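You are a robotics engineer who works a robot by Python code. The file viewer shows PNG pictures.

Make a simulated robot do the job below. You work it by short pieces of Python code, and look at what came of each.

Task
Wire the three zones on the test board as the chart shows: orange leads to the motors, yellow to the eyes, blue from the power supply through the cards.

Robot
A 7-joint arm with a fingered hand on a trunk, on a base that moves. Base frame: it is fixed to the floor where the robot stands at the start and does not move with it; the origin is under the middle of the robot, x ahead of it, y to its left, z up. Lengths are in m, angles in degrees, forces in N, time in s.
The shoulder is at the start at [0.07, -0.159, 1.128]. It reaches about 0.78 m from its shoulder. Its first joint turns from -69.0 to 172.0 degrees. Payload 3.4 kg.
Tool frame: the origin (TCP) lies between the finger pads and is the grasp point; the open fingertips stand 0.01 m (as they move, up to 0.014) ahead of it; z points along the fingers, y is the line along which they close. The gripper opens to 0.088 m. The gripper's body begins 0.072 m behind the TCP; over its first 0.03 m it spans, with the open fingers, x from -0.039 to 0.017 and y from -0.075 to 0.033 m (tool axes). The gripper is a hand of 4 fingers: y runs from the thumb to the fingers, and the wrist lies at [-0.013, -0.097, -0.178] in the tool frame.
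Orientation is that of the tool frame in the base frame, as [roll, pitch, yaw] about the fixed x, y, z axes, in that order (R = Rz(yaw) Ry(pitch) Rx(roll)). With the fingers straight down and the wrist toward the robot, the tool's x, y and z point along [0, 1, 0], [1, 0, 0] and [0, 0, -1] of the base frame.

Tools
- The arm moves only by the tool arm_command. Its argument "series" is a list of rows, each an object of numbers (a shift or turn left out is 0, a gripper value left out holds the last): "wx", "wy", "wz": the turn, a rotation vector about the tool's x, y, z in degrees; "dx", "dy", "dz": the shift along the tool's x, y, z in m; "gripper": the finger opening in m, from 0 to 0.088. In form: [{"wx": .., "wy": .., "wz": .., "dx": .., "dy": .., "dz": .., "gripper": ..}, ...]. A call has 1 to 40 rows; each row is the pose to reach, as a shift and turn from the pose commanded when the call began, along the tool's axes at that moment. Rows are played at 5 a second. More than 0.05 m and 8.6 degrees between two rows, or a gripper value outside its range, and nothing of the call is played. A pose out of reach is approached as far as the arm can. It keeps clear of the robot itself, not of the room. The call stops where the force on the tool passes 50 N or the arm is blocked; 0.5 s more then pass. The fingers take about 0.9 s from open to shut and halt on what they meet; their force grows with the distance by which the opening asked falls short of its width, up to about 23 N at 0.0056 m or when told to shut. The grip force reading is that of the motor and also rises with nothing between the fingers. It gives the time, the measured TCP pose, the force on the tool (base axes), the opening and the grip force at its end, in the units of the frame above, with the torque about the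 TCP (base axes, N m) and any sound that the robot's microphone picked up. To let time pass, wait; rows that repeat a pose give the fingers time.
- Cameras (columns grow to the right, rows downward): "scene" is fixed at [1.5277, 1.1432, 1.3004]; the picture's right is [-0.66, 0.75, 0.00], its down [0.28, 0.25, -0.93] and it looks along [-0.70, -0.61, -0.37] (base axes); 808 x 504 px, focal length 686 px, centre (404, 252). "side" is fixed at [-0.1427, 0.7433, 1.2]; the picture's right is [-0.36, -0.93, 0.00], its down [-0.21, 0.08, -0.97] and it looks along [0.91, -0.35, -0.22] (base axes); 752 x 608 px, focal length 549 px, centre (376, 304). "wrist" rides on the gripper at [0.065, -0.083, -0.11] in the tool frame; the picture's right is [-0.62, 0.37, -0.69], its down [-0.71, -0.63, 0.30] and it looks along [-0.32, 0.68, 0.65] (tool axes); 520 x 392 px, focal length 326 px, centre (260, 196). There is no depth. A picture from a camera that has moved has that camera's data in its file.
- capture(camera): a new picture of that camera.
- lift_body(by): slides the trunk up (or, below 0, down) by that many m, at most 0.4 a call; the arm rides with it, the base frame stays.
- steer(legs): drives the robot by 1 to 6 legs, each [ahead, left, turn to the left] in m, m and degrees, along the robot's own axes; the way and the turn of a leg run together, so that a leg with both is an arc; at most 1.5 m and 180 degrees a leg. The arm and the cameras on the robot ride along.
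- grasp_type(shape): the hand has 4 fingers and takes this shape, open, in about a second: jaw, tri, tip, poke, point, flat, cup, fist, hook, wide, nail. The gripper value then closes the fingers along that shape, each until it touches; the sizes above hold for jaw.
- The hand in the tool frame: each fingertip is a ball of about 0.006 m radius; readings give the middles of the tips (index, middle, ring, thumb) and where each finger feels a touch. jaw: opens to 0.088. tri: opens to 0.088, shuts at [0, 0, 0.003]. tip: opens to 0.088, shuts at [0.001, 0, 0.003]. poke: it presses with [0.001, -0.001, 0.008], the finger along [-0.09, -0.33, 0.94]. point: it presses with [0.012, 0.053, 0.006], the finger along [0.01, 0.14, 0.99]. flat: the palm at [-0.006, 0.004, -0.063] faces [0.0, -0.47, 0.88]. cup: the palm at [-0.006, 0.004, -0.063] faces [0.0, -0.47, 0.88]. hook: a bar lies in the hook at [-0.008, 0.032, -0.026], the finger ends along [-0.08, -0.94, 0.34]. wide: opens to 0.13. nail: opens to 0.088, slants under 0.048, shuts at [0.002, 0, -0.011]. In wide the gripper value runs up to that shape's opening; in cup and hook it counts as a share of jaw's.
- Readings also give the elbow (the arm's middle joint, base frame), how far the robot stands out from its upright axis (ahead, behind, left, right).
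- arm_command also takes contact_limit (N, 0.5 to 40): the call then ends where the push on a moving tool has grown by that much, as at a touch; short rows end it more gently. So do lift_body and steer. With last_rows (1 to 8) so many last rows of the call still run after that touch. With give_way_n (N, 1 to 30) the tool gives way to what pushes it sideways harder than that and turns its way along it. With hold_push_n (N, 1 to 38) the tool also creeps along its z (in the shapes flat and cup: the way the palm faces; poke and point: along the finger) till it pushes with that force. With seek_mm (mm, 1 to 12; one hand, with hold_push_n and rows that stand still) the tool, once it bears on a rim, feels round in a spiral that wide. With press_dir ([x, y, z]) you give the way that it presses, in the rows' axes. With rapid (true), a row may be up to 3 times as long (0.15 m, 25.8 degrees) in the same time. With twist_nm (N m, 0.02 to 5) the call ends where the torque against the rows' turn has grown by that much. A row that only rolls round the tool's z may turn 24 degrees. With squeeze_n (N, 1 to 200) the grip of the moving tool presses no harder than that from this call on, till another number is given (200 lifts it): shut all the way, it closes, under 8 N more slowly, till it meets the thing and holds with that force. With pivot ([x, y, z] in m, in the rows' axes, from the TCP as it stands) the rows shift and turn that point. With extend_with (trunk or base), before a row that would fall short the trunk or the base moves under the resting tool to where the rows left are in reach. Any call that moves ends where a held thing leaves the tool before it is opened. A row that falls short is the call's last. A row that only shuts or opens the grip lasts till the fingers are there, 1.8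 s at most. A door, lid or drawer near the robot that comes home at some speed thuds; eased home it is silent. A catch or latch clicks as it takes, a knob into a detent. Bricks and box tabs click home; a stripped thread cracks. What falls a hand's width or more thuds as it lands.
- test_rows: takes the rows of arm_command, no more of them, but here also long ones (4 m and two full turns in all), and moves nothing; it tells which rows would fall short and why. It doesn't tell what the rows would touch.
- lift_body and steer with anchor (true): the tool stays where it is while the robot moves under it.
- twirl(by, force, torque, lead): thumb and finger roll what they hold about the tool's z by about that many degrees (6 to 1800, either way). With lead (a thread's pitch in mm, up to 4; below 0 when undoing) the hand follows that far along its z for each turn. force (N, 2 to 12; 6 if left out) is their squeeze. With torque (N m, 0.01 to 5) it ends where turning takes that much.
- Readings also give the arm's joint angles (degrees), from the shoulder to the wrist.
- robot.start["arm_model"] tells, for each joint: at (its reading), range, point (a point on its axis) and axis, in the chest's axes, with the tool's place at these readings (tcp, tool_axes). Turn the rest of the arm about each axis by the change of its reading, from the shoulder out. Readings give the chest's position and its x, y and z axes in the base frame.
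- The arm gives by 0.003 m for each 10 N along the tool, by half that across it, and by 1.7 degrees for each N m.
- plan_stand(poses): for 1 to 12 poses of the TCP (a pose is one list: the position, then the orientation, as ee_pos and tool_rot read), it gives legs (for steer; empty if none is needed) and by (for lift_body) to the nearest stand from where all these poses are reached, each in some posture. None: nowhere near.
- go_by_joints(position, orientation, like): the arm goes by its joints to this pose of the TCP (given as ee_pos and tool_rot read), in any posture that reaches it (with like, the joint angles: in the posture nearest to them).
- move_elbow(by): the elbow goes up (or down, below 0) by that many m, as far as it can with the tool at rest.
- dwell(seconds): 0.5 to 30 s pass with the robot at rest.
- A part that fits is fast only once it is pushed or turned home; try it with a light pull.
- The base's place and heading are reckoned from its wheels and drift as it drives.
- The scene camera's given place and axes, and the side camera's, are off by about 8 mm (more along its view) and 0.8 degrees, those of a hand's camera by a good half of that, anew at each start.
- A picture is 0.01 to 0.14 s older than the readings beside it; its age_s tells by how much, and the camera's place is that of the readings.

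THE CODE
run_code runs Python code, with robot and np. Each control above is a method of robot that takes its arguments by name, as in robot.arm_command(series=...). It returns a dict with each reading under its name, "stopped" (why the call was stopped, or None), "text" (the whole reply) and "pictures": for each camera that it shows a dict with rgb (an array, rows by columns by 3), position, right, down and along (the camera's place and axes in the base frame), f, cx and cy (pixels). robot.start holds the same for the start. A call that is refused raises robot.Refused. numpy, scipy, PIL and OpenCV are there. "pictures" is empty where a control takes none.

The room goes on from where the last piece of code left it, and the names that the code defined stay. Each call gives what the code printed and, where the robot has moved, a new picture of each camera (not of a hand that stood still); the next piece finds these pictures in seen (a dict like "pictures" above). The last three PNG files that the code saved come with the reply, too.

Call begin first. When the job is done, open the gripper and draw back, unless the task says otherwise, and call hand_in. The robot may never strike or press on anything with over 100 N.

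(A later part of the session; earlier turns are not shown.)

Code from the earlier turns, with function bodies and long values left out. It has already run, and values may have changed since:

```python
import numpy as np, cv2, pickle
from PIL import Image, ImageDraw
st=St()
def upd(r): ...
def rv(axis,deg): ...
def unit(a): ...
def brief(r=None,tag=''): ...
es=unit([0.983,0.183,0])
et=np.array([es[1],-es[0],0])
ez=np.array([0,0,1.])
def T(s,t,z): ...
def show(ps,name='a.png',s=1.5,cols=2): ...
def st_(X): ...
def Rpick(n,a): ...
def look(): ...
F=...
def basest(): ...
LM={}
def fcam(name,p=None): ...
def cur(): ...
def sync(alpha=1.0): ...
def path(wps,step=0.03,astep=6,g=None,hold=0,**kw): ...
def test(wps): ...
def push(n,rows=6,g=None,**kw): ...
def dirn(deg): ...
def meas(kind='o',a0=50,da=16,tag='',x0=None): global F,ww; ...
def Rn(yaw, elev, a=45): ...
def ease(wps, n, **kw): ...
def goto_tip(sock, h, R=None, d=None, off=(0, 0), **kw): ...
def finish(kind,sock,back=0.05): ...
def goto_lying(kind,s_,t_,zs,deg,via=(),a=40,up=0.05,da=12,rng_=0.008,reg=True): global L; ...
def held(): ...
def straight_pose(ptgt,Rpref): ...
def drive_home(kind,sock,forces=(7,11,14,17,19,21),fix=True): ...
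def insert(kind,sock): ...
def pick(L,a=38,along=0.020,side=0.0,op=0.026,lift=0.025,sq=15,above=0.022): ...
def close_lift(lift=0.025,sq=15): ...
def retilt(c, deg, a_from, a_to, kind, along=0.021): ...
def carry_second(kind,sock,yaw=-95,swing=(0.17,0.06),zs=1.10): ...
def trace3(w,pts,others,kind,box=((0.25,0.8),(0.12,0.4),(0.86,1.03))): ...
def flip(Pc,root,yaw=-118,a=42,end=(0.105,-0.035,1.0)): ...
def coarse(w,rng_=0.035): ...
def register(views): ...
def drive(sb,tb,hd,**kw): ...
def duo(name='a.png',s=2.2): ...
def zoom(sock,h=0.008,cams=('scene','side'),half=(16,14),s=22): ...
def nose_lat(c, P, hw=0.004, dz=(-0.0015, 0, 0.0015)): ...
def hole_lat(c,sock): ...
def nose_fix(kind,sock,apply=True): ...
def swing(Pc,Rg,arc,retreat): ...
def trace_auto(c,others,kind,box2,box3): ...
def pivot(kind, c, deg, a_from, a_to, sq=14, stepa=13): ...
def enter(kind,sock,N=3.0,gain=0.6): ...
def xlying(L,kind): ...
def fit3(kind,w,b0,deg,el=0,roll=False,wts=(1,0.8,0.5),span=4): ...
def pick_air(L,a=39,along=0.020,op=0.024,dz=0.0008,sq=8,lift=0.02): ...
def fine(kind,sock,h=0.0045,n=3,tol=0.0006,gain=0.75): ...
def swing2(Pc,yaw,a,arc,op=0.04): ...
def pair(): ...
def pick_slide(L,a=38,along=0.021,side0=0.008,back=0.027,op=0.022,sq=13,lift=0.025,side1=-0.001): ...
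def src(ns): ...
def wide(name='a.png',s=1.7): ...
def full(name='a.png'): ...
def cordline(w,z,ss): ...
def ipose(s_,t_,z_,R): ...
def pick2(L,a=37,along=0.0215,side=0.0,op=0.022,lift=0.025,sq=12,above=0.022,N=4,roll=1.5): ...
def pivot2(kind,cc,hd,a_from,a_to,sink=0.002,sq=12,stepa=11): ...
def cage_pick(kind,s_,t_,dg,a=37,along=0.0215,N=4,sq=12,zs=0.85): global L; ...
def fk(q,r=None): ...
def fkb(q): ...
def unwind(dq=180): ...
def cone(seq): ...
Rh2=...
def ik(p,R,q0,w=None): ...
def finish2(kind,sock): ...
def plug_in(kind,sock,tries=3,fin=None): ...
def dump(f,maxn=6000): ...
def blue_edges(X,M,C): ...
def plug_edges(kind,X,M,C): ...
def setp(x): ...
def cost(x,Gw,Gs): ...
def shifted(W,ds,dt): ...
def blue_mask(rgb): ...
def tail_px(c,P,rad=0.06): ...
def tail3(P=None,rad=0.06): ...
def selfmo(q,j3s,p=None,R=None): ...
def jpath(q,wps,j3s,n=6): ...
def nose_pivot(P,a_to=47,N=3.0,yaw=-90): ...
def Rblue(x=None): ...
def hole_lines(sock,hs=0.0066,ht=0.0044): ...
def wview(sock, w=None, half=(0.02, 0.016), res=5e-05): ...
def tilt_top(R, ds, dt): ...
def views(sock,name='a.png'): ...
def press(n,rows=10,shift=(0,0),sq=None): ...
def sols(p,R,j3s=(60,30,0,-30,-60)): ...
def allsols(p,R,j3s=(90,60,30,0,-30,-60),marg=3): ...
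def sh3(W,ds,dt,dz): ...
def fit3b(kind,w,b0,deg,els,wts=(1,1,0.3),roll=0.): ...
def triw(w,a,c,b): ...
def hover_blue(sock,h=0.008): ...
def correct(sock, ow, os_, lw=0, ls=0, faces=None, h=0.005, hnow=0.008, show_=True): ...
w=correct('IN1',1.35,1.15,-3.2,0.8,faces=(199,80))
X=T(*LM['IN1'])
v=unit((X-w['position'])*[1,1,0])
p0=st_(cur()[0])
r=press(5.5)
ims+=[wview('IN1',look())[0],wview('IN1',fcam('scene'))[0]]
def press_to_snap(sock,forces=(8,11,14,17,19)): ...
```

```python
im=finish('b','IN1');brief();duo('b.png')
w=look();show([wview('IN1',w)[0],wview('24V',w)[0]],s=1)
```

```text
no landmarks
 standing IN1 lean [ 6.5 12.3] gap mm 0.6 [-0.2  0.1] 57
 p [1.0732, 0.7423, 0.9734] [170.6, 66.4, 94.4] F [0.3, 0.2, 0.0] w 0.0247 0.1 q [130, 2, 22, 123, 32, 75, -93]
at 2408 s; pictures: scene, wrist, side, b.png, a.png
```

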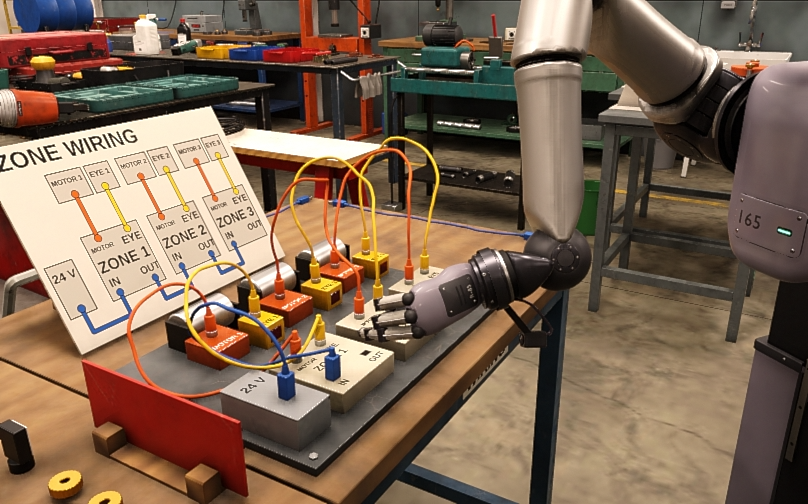

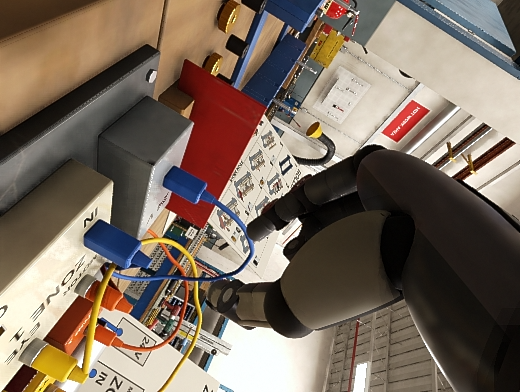

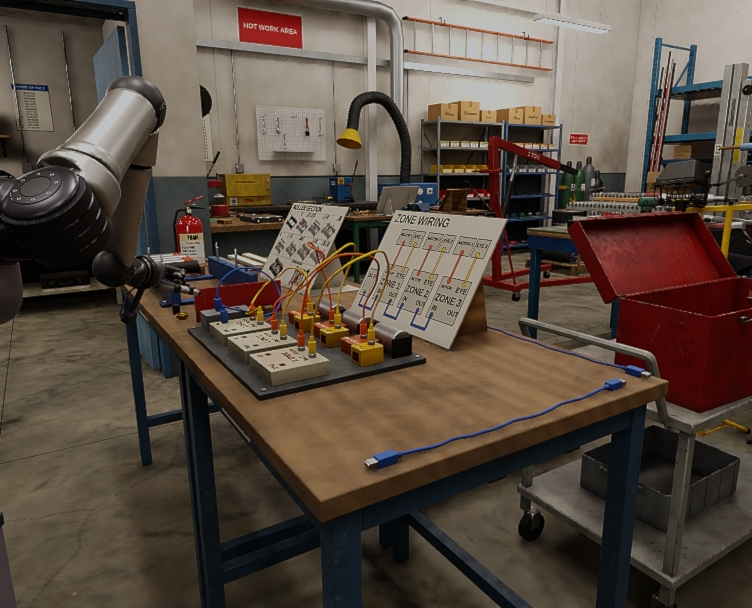

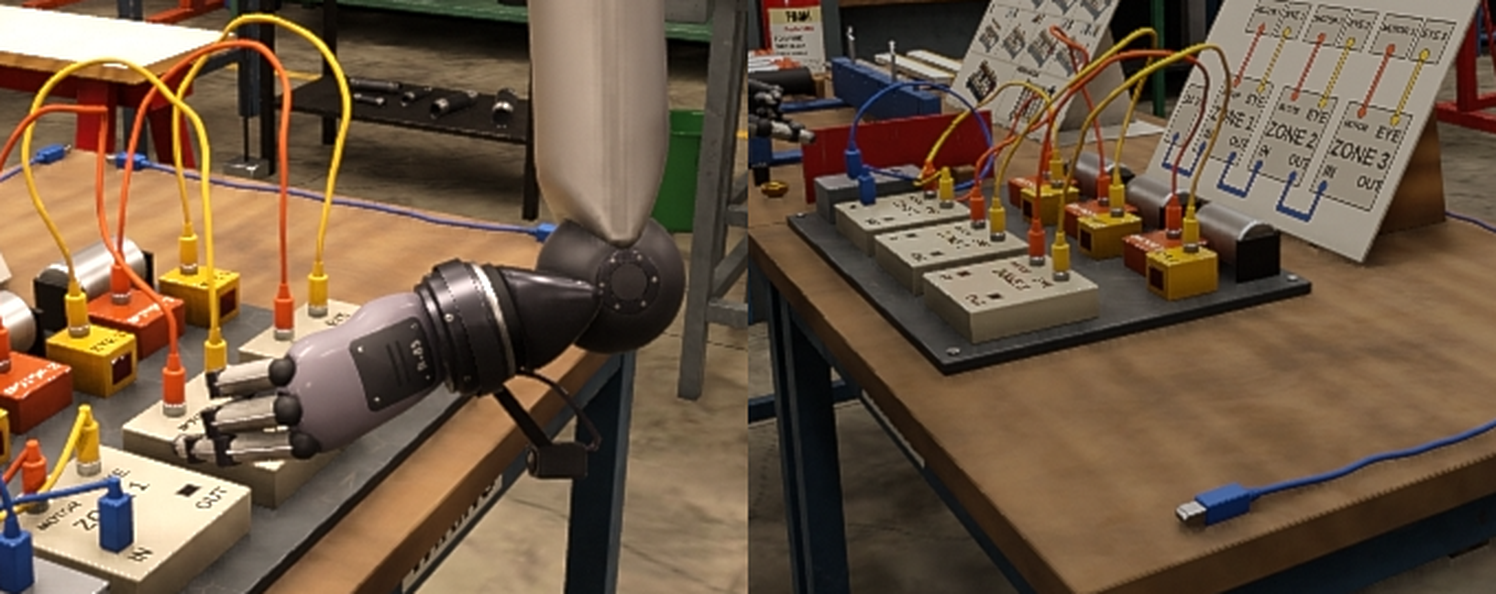

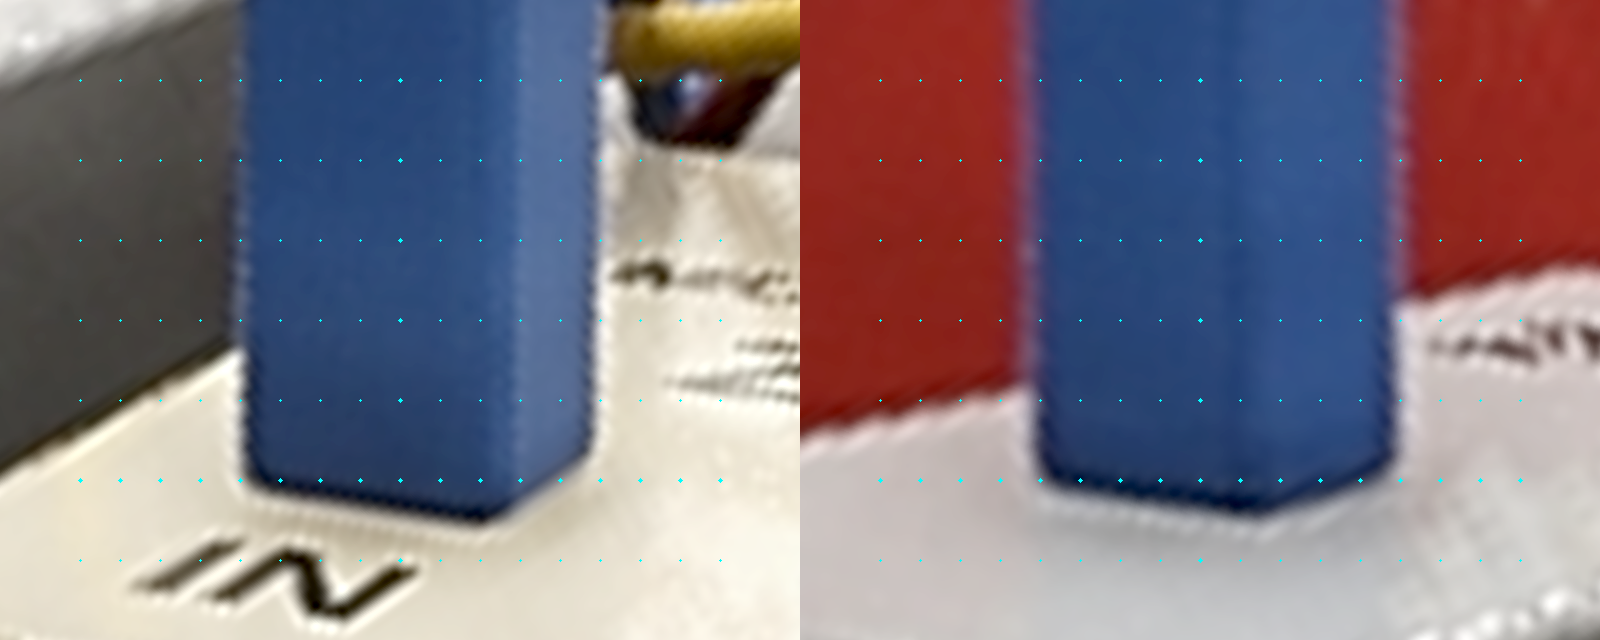

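```python
W=[(T(0.68,0.0,1.05),Rn(-90,-80,45)),(T(0.65,0.01,1.07),Rpick(dirn(-100),95)),(T(0.50,0.01,1.09),Rpick(dirn(-95),80))];tx=test(W);print(tx)
if tx=='ok': path(W,hold=1);brief()
upd(robot.lift_body(by=0.035));sync();print(st.r['trunk travel left (down, up)']);brief()
b=basest();Rp=Rpick(dirn(-90),37)
for sb,tb in((0.155,-0.39),(0.17,-0.38),(0.18,-0.375),(0.19,-0.375)):
    ds,dt=sb-b[0],tb-b[1];pre=[(T(0.30,0.0,1.09),Rn(-90,-25,38))]
    S=[(T(0.02,0.08,0.99),Rn(-90,-8,38)),(T(0.008,0.115,0.91),Rp),(T(0.008,0.082,0.857),Rp),(T(0.025,0.11,0.95),Rn(-88,6,42)),(T(0.05,0.14,1.03),Rn(-80,12,42)),(T(0.09,0.18,1.18),Rn(-50,35,42)),(T(0.13,0.17,1.32),Rh2),(T(0.16,0.14,1.36),Rh2),(T(0.2,0.07,1.39),Rn(-18,54,42)),(T(0.34,0.075,1.39),Rn(-7,52,42)),(T(0.50,0.08,1.33),Rn(-8,48,42)),(T(0.61,0.08,1.25),Rn(-10,38,42))]
    print(sb,tb,test(pre+shifted(S,ds,dt))[:200].strip())
```

```text
ok
 p [0.9111, 0.7129, 1.0901] [-179.9, -10.2, 109.1] F [-0.7, -0.5, -0.3] w 0.0247 0.0 q [166, -4, -33, 120, 57, -63, -104]  
[-0.818, 0.022]
 p [0.9114, 0.7109, 1.1228] [-179.9, -10.2, 109.1] F [1.0, -0.1, 0.0] w 0.0247 0.1 q [166, -4, -34, 120, 58, -63, -104]  
0.155 -0.39 would fall short: row 11 (row 11: joint 3 at its end (1 is at the shoulder); short by 0.009 m and 1.0 degrees; another posture of the arm reaches the last pose; with extend_with the robot looks for a
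0.17 -0.38 ok
0.18 -0.375 ok
0.19 -0.375 would fall short: row 6 (row 6: joint 6 at its end (1 is at the shoulder); short by 0.006 m and 1.0 degrees; another posture of the arm reaches the last pose; with extend_with the robot looks for a pl
at 2414 s; pictures: scene, wrist, side
```

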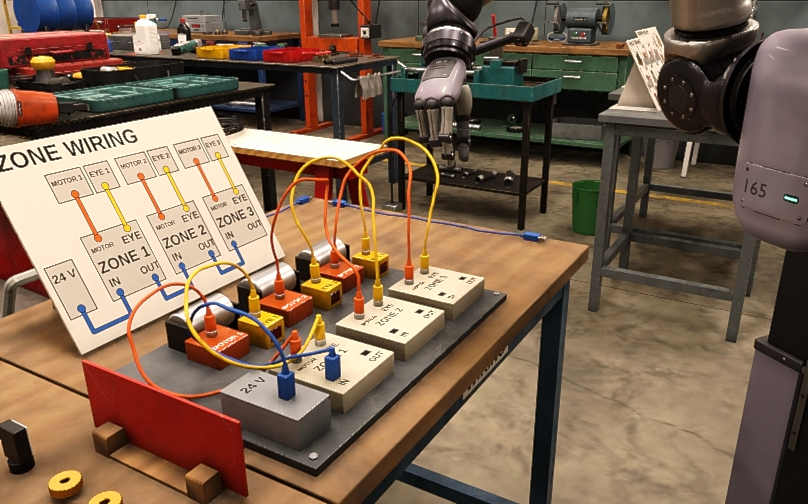

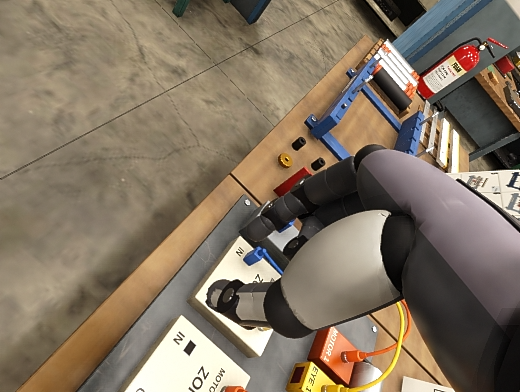

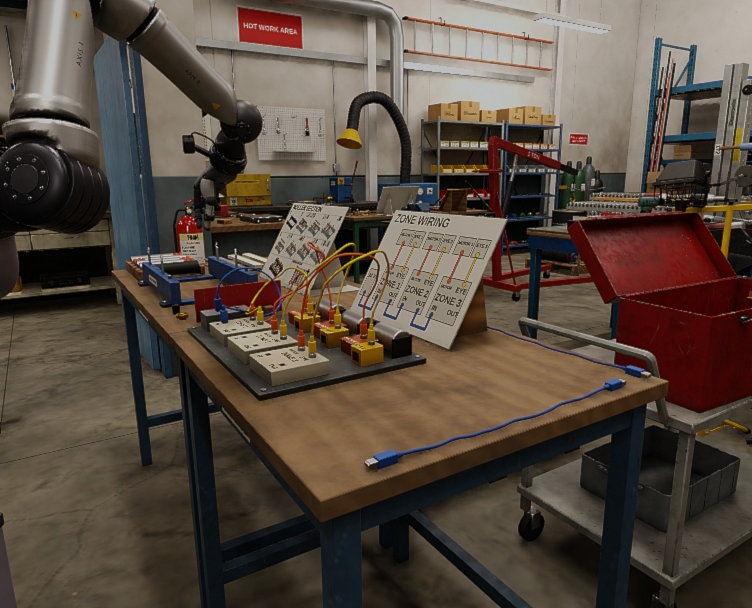

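```python
drive(0.172,-0.38,-36.5)
register([((0.40,-0.02,1.17),(0.52,0.13,0.89)),((0.30,-0.02,1.17),(0.42,0.13,0.89))]);brief()
L=goto_lying('b',0.0085,0.091,0.85,-90,via=[(T(0.26,0.03,1.08),cur()[1]),(T(0.12,0.02,1.08),Rn(-90,-25,38)),(T(0.025,0.08,0.99),Rn(-90,-8,38))],a=38,reg=False);brief()
if L: Image.fromarray(L['im']).save('a.png')
```

```text
base [  0.175  -0.377 -36.502] None
would fall short: row 1 (row 1: the arm would meet the robot's body; short by 0.028 m and 10.0 degrees; another posture of the arm reaches the last pose; with extend_with the robot looks for a place from which the rows are in reach)

coarse 2
frame shift mm [ 2.8 -0.6] deg 0.49 n 2 rms mm 0.02
frame shift mm [ 0.1 -0.1] deg -0.17 n 12 rms mm 0.15
frame shift mm [ 0. -0.] deg 0.0 n 12 rms mm 0.15
base [  0.174  -0.378 -36.828]
 p [0.7644, 0.6192, 1.0477] [-149.5, 11.8, 116.5] F [0.6, 0.6, -0.1] w 0.0247 0.0 q [157, -16, -25, 124, 46, -34, -102]  {'mean force': [-0.18, -0.33, -0.43]}
lying [  9.9  88.4 -90.6  -0.1   0.   -0.4] score 72
 p [0.4681, 0.4742, 0.9095] [-180.0, -51.9, 104.2] F [1.3, -0.2, -0.2] w 0.0247 0.1 q [78, 76, 8, 32, 22, -113, -99]  {'mean force': [-0.09, -0.05, 0.35]}
at 2426 s; pictures: scene, wrist, side, a.png
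```

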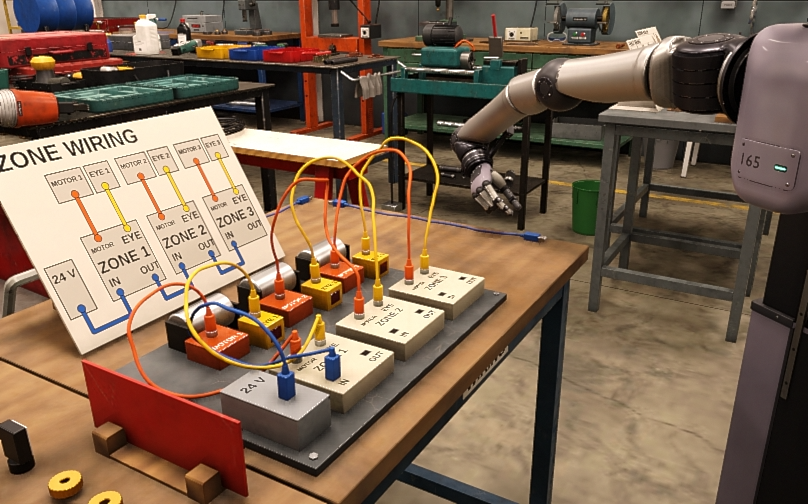

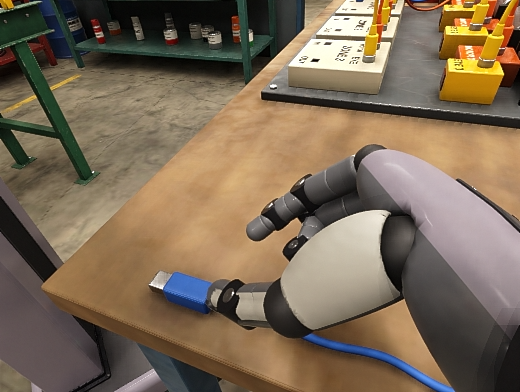

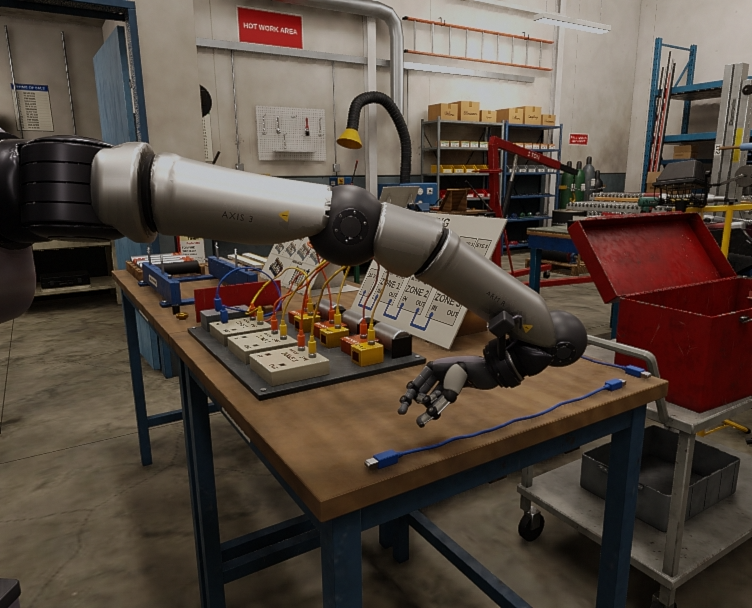

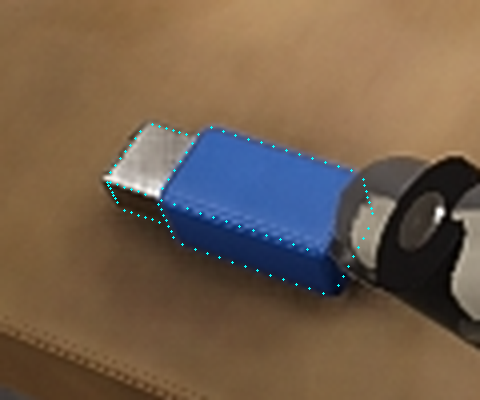

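```python
ok=pick2(L,a=37,along=0.0212);print(ok);brief()
if ok:
    im=meas('b',a0=42)
    W=[(T(0.025,0.11,0.95),Rn(-88,6,42)),(T(0.05,0.14,1.03),Rn(-80,12,42)),(T(0.09,0.18,1.18),Rn(-50,35,42)),(T(0.125,0.18,1.29),Rn(-30,54,42)),(T(0.14,0.17,1.322),Rh2)]
    print(test(W))
```

```text
down [[ 0.0264  0.0926  0.8565]
 [-0.0074  0.0941  0.8576]] [0.15, -0.42, 2.25] [False, False, False, True]
shut [0.8575 0.8585] 0.0057 6.1
lifted 0.0039 5.7 [[0.0015, 0.0055, 0.0045], None, None, [0.0015, -0.0085, 0.0031]]
True
 p [0.4601, 0.507, 0.8835] [177.4, -52.7, 107.0] F [0.2, 0.1, -0.6] w 0.0039 5.7 q [91, 81, 2, 46, 13, -104, -102]  {'mean force': [-0.02, 0.21, -0.07], 'touch': [[0.0015, 0.0055, 0.0045], None, None, [0.0015, -0.0085, 0.0031]]}
 [41.3  3.9 -1.2 20.4 -0.7 -2. ] 72 tip [0.007  0.0638 0.8839] n s,t,z [-0.079 -0.995  0.068]
ok
at 2438 s; pictures: scene, wrist, side
```

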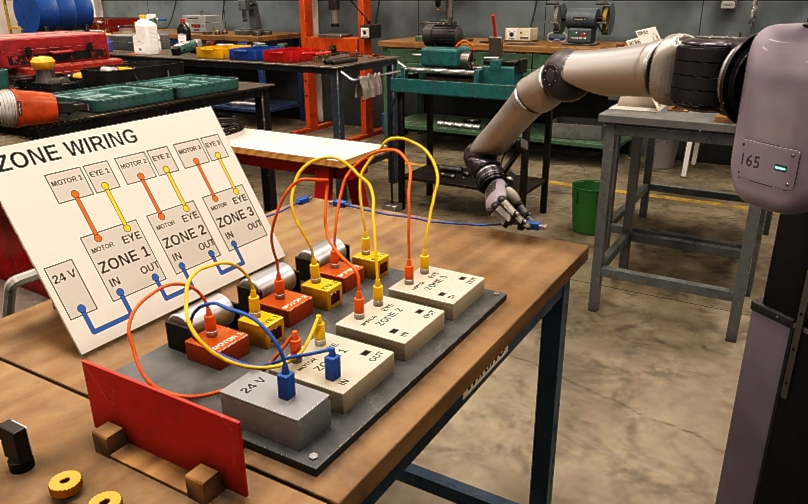

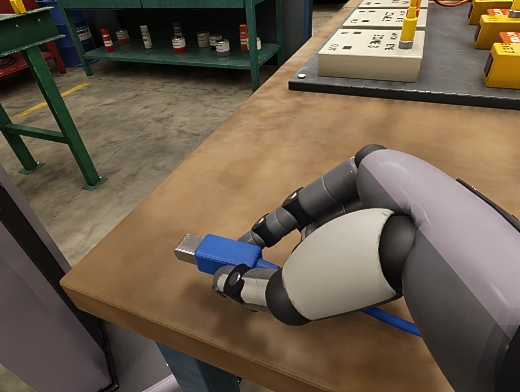

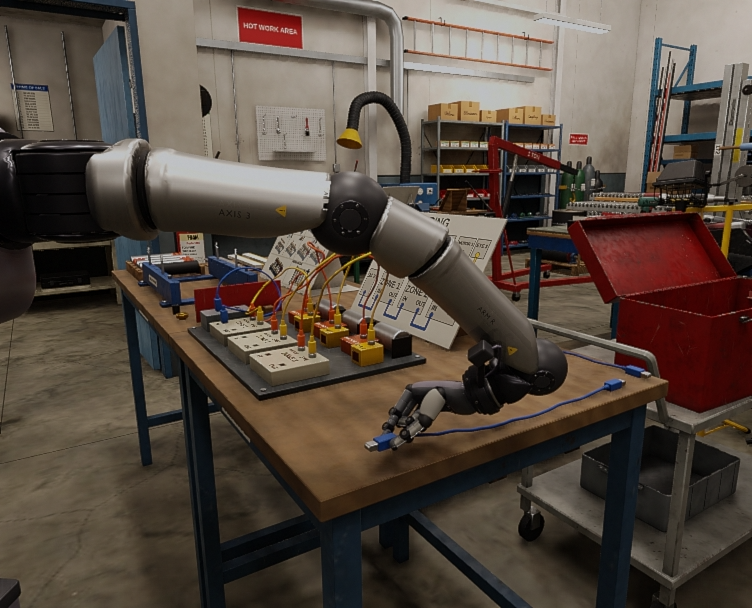

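```python
r=ease(W,32,hold=0);brief()
r=ease([(T(0.145,0.165,1.332),Rh2)],7,hold=2);print(tail3(rad=0.07));im=meas('b',a0=48,x0=F['x']);wide('b.png')
```

```text
p [0.6047, 0.4682, 1.321] [-0.4, -74.1, -140.7] F [-0.3, 0.0, -0.4] w 0.0041 5.8 q [98, 130, 100, 100, 1, -52, 21]  {'touch': [[0.0008, 0.0059, 0.0037], None, None, [0.0014, -0.009, 0.0022]]}
(array([0.1973, 0.148 , 0.8883]), [0.0059, 0.0059])
 [49.8  3.1  1.9 21.1 -1.4 -2. ] 67 tip [0.1594 0.1546 1.3608] n s,t,z [ 0.352 -0.219  0.91 ]
at 2450 s; pictures: scene, wrist, side, b.png
```

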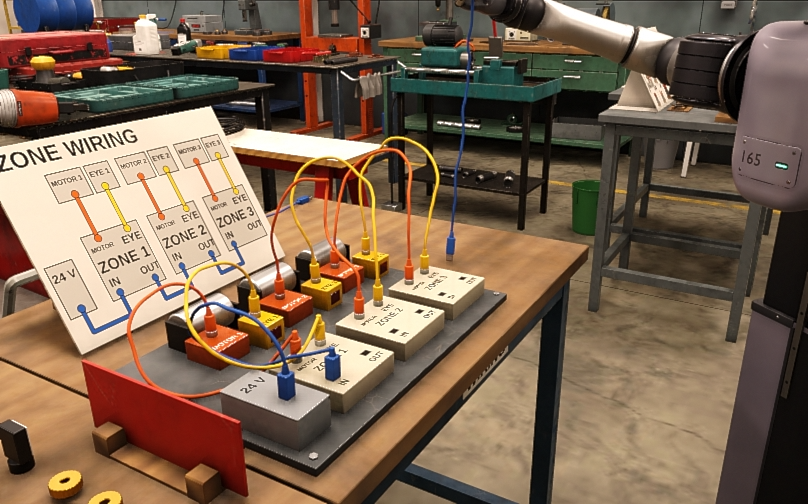

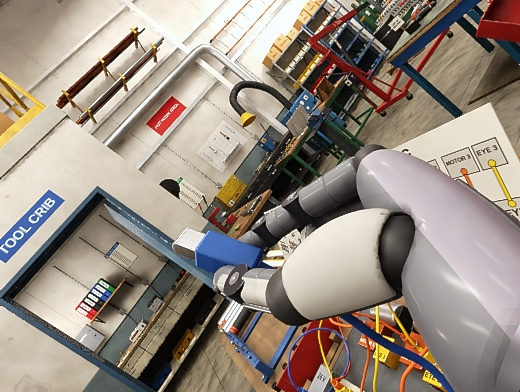

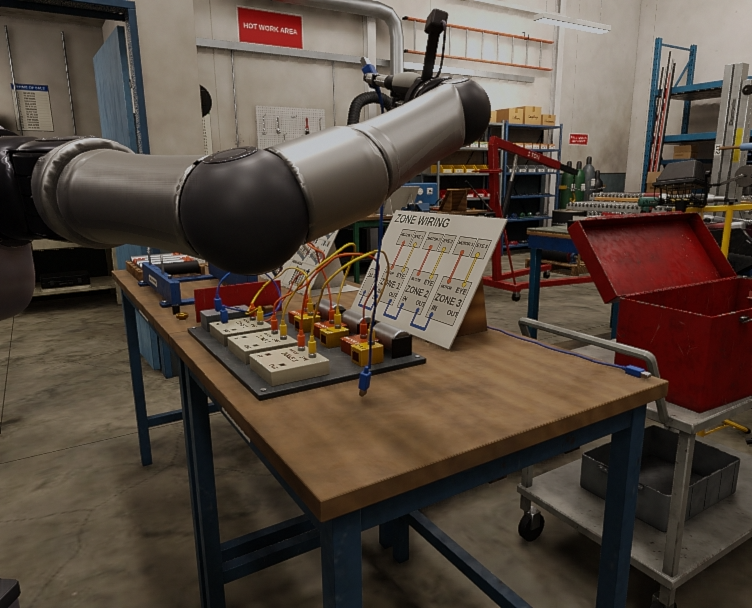

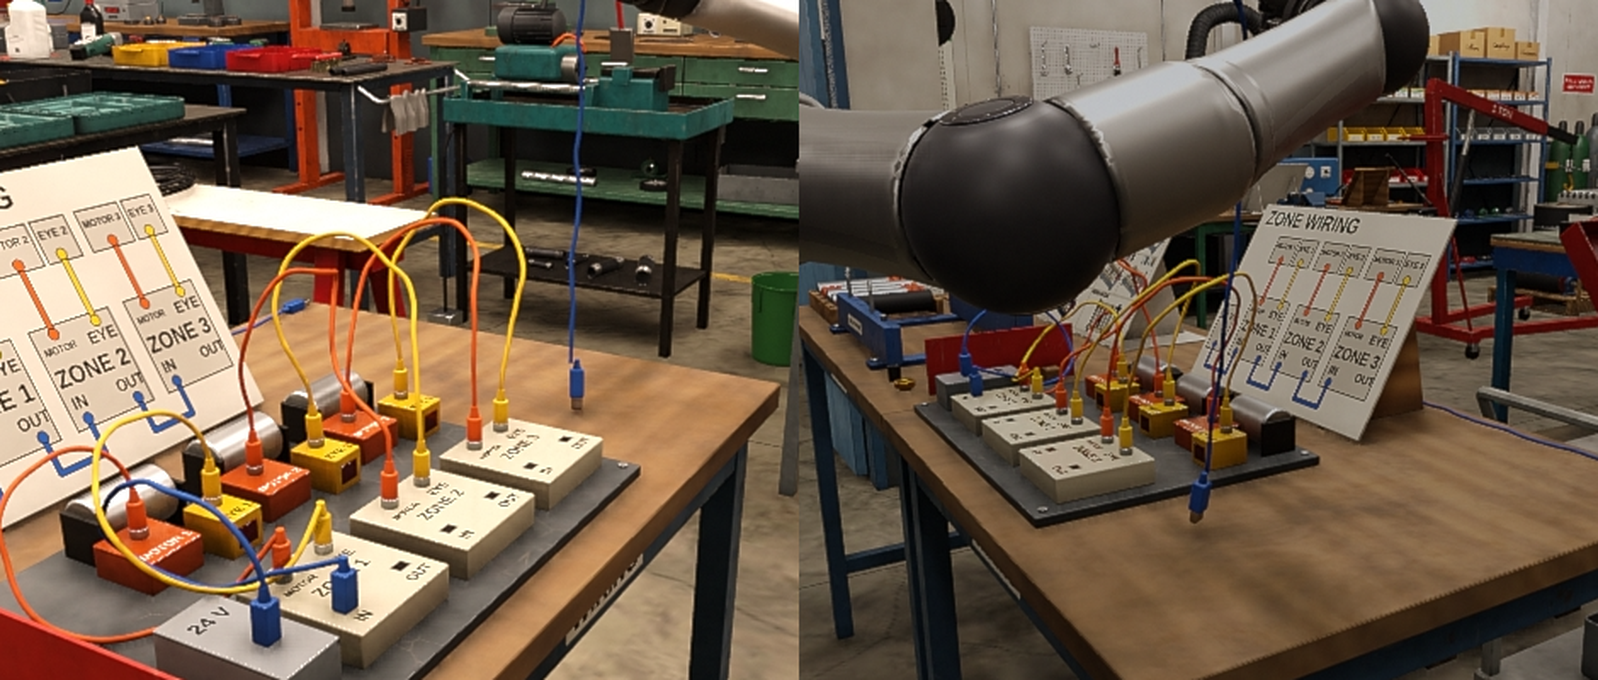

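```python
R=cur()[1]
r=ease([(T(0.145,0.165,1.329),R)],3,hold=10);print(tail3())
r=ease([(T(0.145,0.165,1.3275),R)],2,hold=5);print(tail3())
r=ease([(T(0.145,0.165,1.345),R)],10,hold=1)
for i in range(3):
    print(tail3());upd(robot.dwell(seconds=0.5))
```

```text
(array([0.1178, 0.1595, 0.8775]), [0.0001, 0.0001])
(array([0.1131, 0.1617, 0.8768]), [0.0, 0.0])
(array([0.1248, 0.1772, 0.893 ]), [0.0006, 0.0006])
(array([0.1223, 0.1714, 0.8955]), [0.0012, 0.0012])
(array([0.1241, 0.1738, 0.8942]), [0.0004, 0.0004])
at 2461 s; pictures: scene, wrist, side
```

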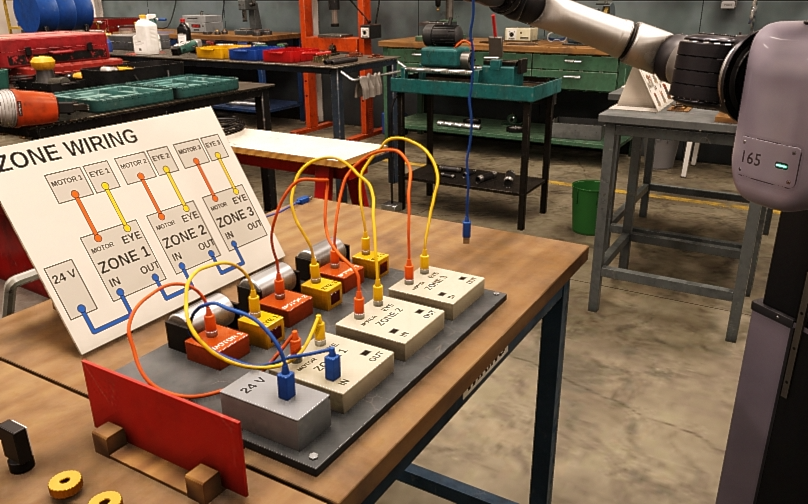

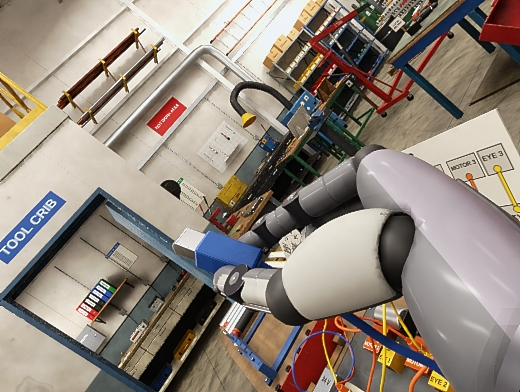

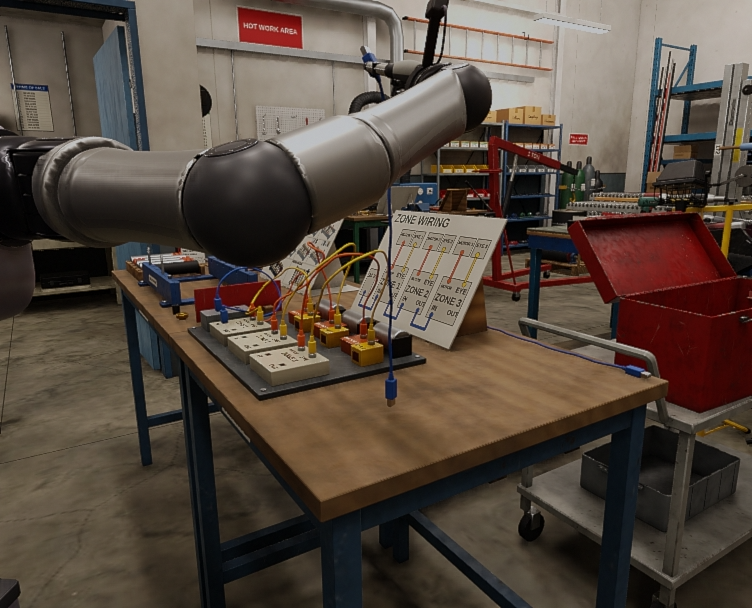

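```python
Ra=Rn(-7,52,42)
W1=[(T(0.155,0.13,1.375),Rh2),(T(0.19,0.075,1.388),Rn(-18,54,42))];W2=[(T(0.26,0.072,1.388),Rn(-12,52,42)),(T(0.343,0.076,1.388),Ra)]
W3=[(T(0.343,0.076,1.368),Ra),(T(0.45,0.078,1.355),Ra),(T(0.55,0.078,1.31),Rn(-8,48,42)),(T(0.61,0.078,1.25),Rn(-10,38,42))]
tx=test(W1+W2+W3);print(tx)
if tx=='ok':
    r=ease(W1,22,hold=0);r=ease(W2,30,hold=2);brief()
    for i in range(3):
        print(tail3(rad=0.04));upd(robot.dwell(seconds=0.5))
    duo('b.png')
```

```text
ok
 p [0.7745, 0.6089, 1.3891] [0.0, -79.8, -158.7] F [0.2, 0.6, 0.4] w 0.004 5.1 q [56, 135, 146, 138, -2, 12, 45]  {'mean force': [-0.02, -0.32, -0.13], 'touch': [[-0.0002, 0.0051, 0.0039], None, None, [0.0016, -0.009, 0.0035]]}
(array([0.3206, 0.0775, 0.9378]), [0.0002, 0.0002])
(array([0.3202, 0.0773, 0.9374]), [0.0005, 0.0005])
(array([0.3203, 0.0773, 0.9374]), [0.0004, 0.0004])
at 2474 s; pictures: scene, wrist, side, b.png
```

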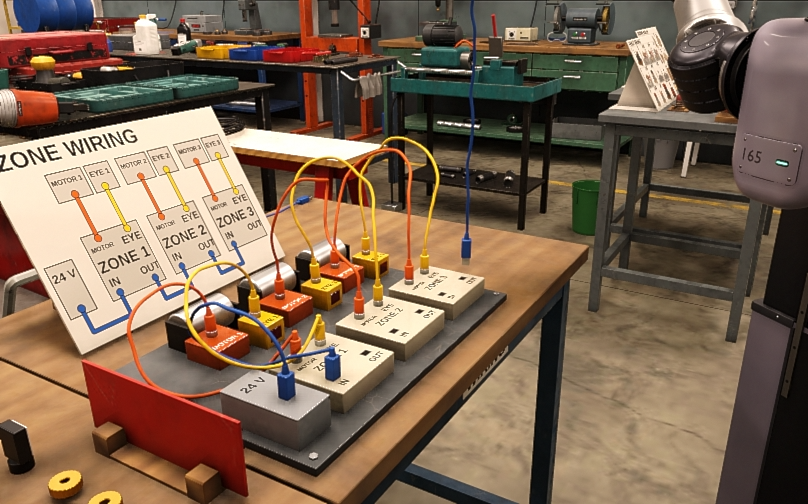

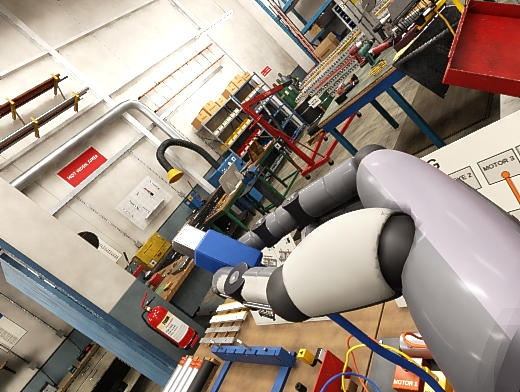

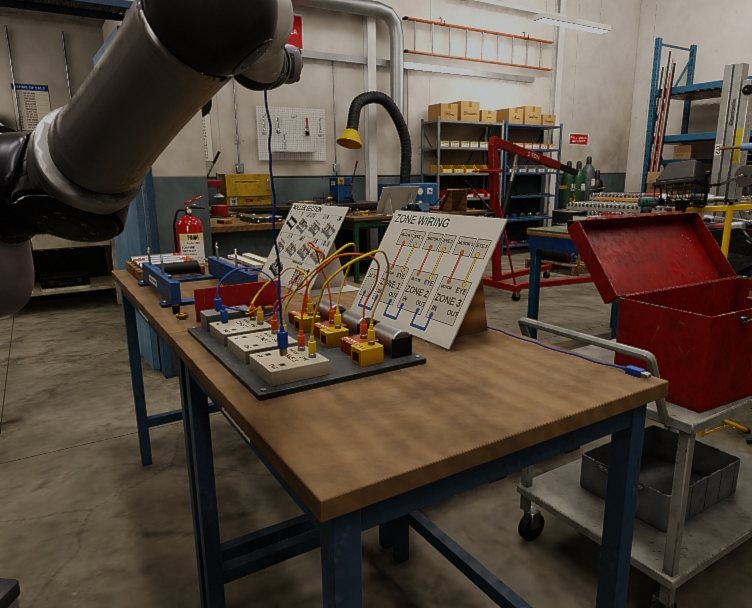

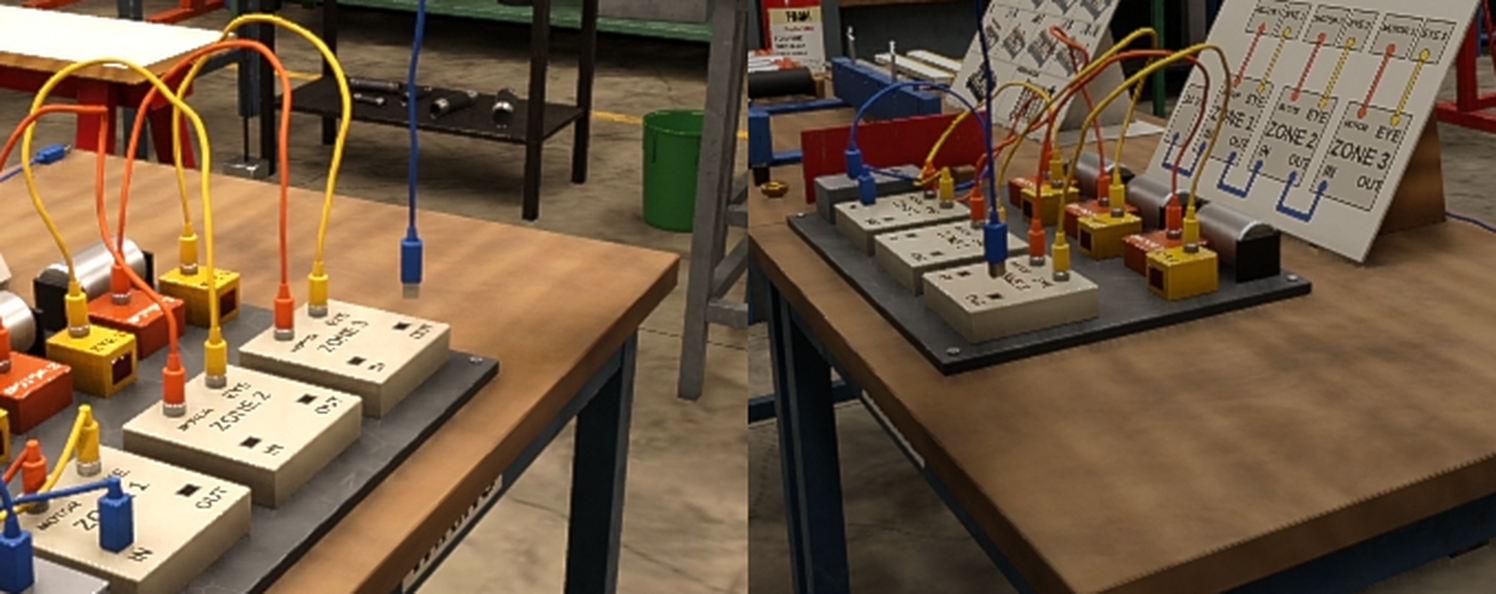

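```python
t0=0.077;s0=0.345
r=ease([(T(s0,t0,1.3675),Ra)],8,hold=1);print(tail3(rad=0.03))
W=[(T(s0+0.05,t0,1.3644),Ra),(T(s0+0.10,t0,1.355),Ra),(T(s0+0.15,t0,1.339),Ra),(T(s0+0.20,t0,1.313),Rn(-8,50,42))]
r=ease(W,24,hold=2);brief();print(tail3(T(0.35,0.078,0.91),rad=0.04));duo('b.png')
```

```text
(array([0.3227, 0.0787, 0.9177]), [0.0006, 0.0006])
 p [0.9719, 0.6596, 1.3119] [-1.6, -82.2, -155.8] F [-1.1, -0.1, 0.4] w 0.0039 5.1 q [76, 68, 120, 124, 14, 48, -13]  {'mean force': [-0.07, 0.06, -0.25], 'touch': [[0.0011, 0.0049, 0.0044], None, None, [0.0024, -0.0091, 0.0031]]}
(array([0.3986, 0.0756, 0.9011]), [0.0007, 0.0007])
at 2483 s; pictures: scene, wrist, side, b.png
```

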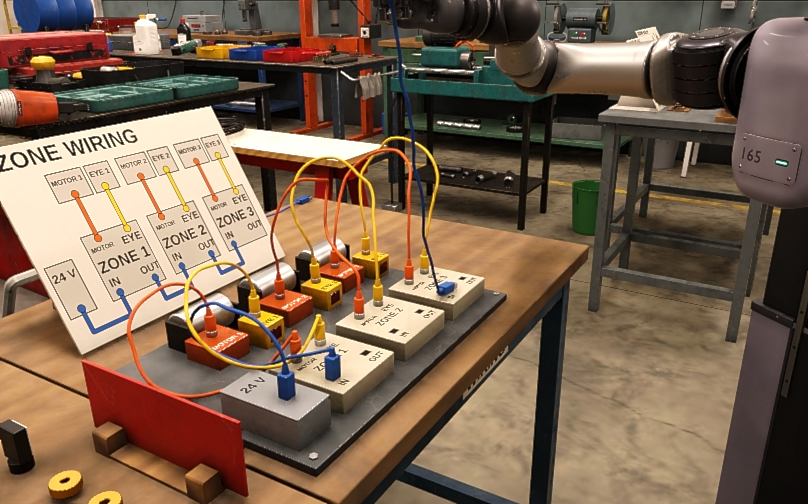

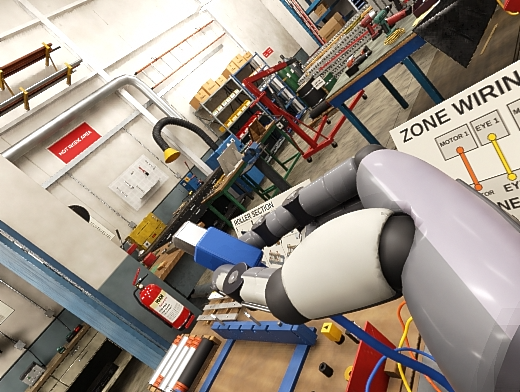

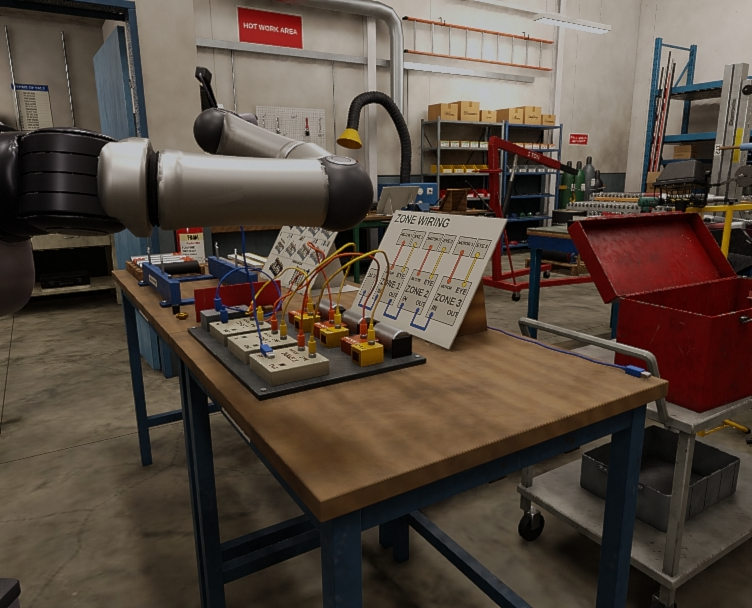

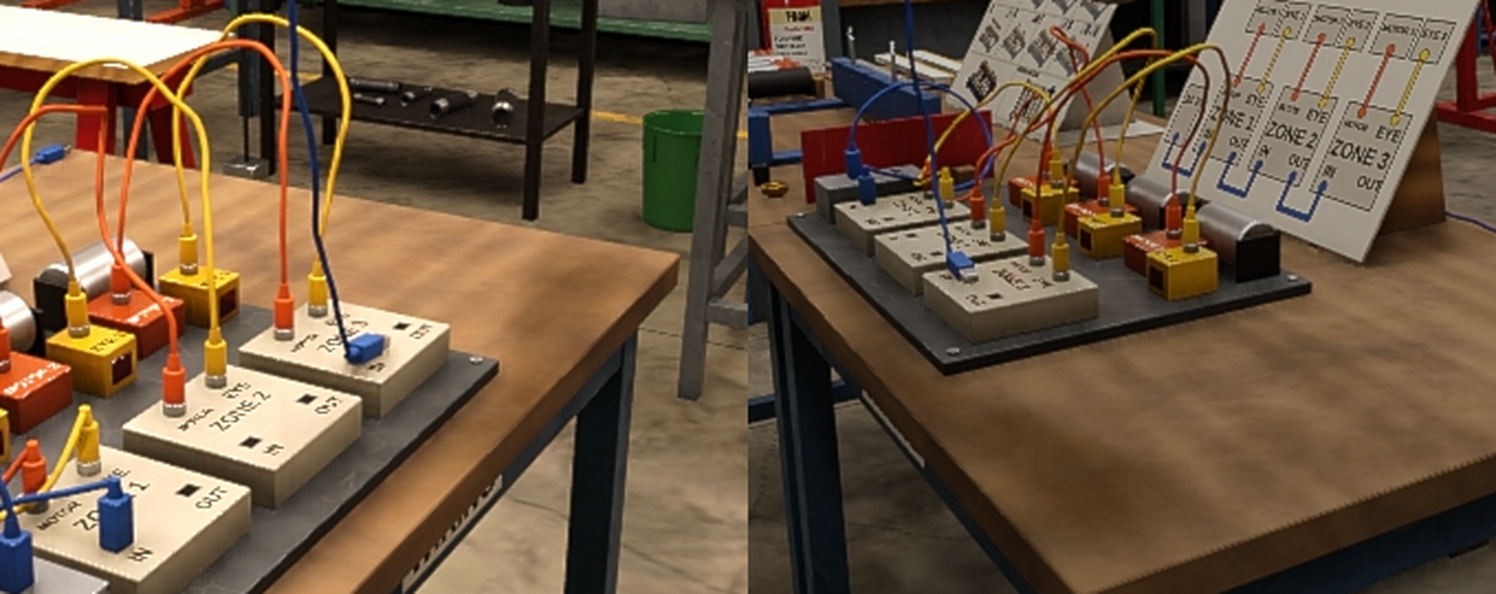

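```python
W=[(T(0.555,0.077,1.26),Rn(-12,40,42)),(T(0.572,0.073,1.21),Rn(-30,18,42)),(T(0.578,0.065,1.17),Rn(-55,-8,42)),(T(0.582,0.06,1.12),Rn(-80,-42,45)),(T(0.588,0.065,1.06),Rn(-88,-70,45)),(T(0.596,0.07,1.0),Rn(-90,-90,45)),(T(0.60,0.078,0.965),Rn(-90,-90,60))]
tx=test(W+[(T(0.60,0.081,0.905),Rn(-90,-90,66))]);print(tx)
q=np.array(st.r['joint angles']);print(q)
if tx=='ok':
    r=ease(W[:4],26,hold=0);brief()
    if not r['stopped']:
        tx=test(W[4:]);print(tx)
        if tx=='ok': r=ease(W[4:],20,hold=1);brief()
    im=meas('b',a0=62,x0=F['x']+[10,0,0,0,0,0]);print(tail3(T(0.40,0.078,0.9),rad=0.03));duo('b.png')
```

```text
ok
[ 76.5  68.4 120.3 124.3  13.5  48.1 -13.1]
 p [1.0033, 0.6856, 1.1184] [180.0, -3.3, 94.4] F [-0.3, 0.8, -0.7] w 0.0039 4.9 q [100, 46, 94, 88, 89, 65, -162]  {'touch': [[0.0013, 0.0049, 0.0032], None, None, [0.0011, -0.01, 0.0034]]}
ok
 p [1.0266, 0.6738, 0.9637] [180.0, 60.0, 104.4] F [0.5, 0.1, -1.2] w 0.0038 5.6 q [88, 32, 67, 98, 13, 72, -143]  {'touch': [[0.0013, 0.0053, 0.0037], None, None, [0.0021, -0.0091, 0.0037]]}
 [70.9  6.  -0.5 20.9 -3.  -1.4] 80 tip [0.5966 0.076  0.9311] n s,t,z [-0.103 -0.187 -0.977]
(array([0.3982, 0.0764, 0.899 ]), [0.001, 0.001])
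at 2493 s; pictures: scene, wrist, side, b.png
```

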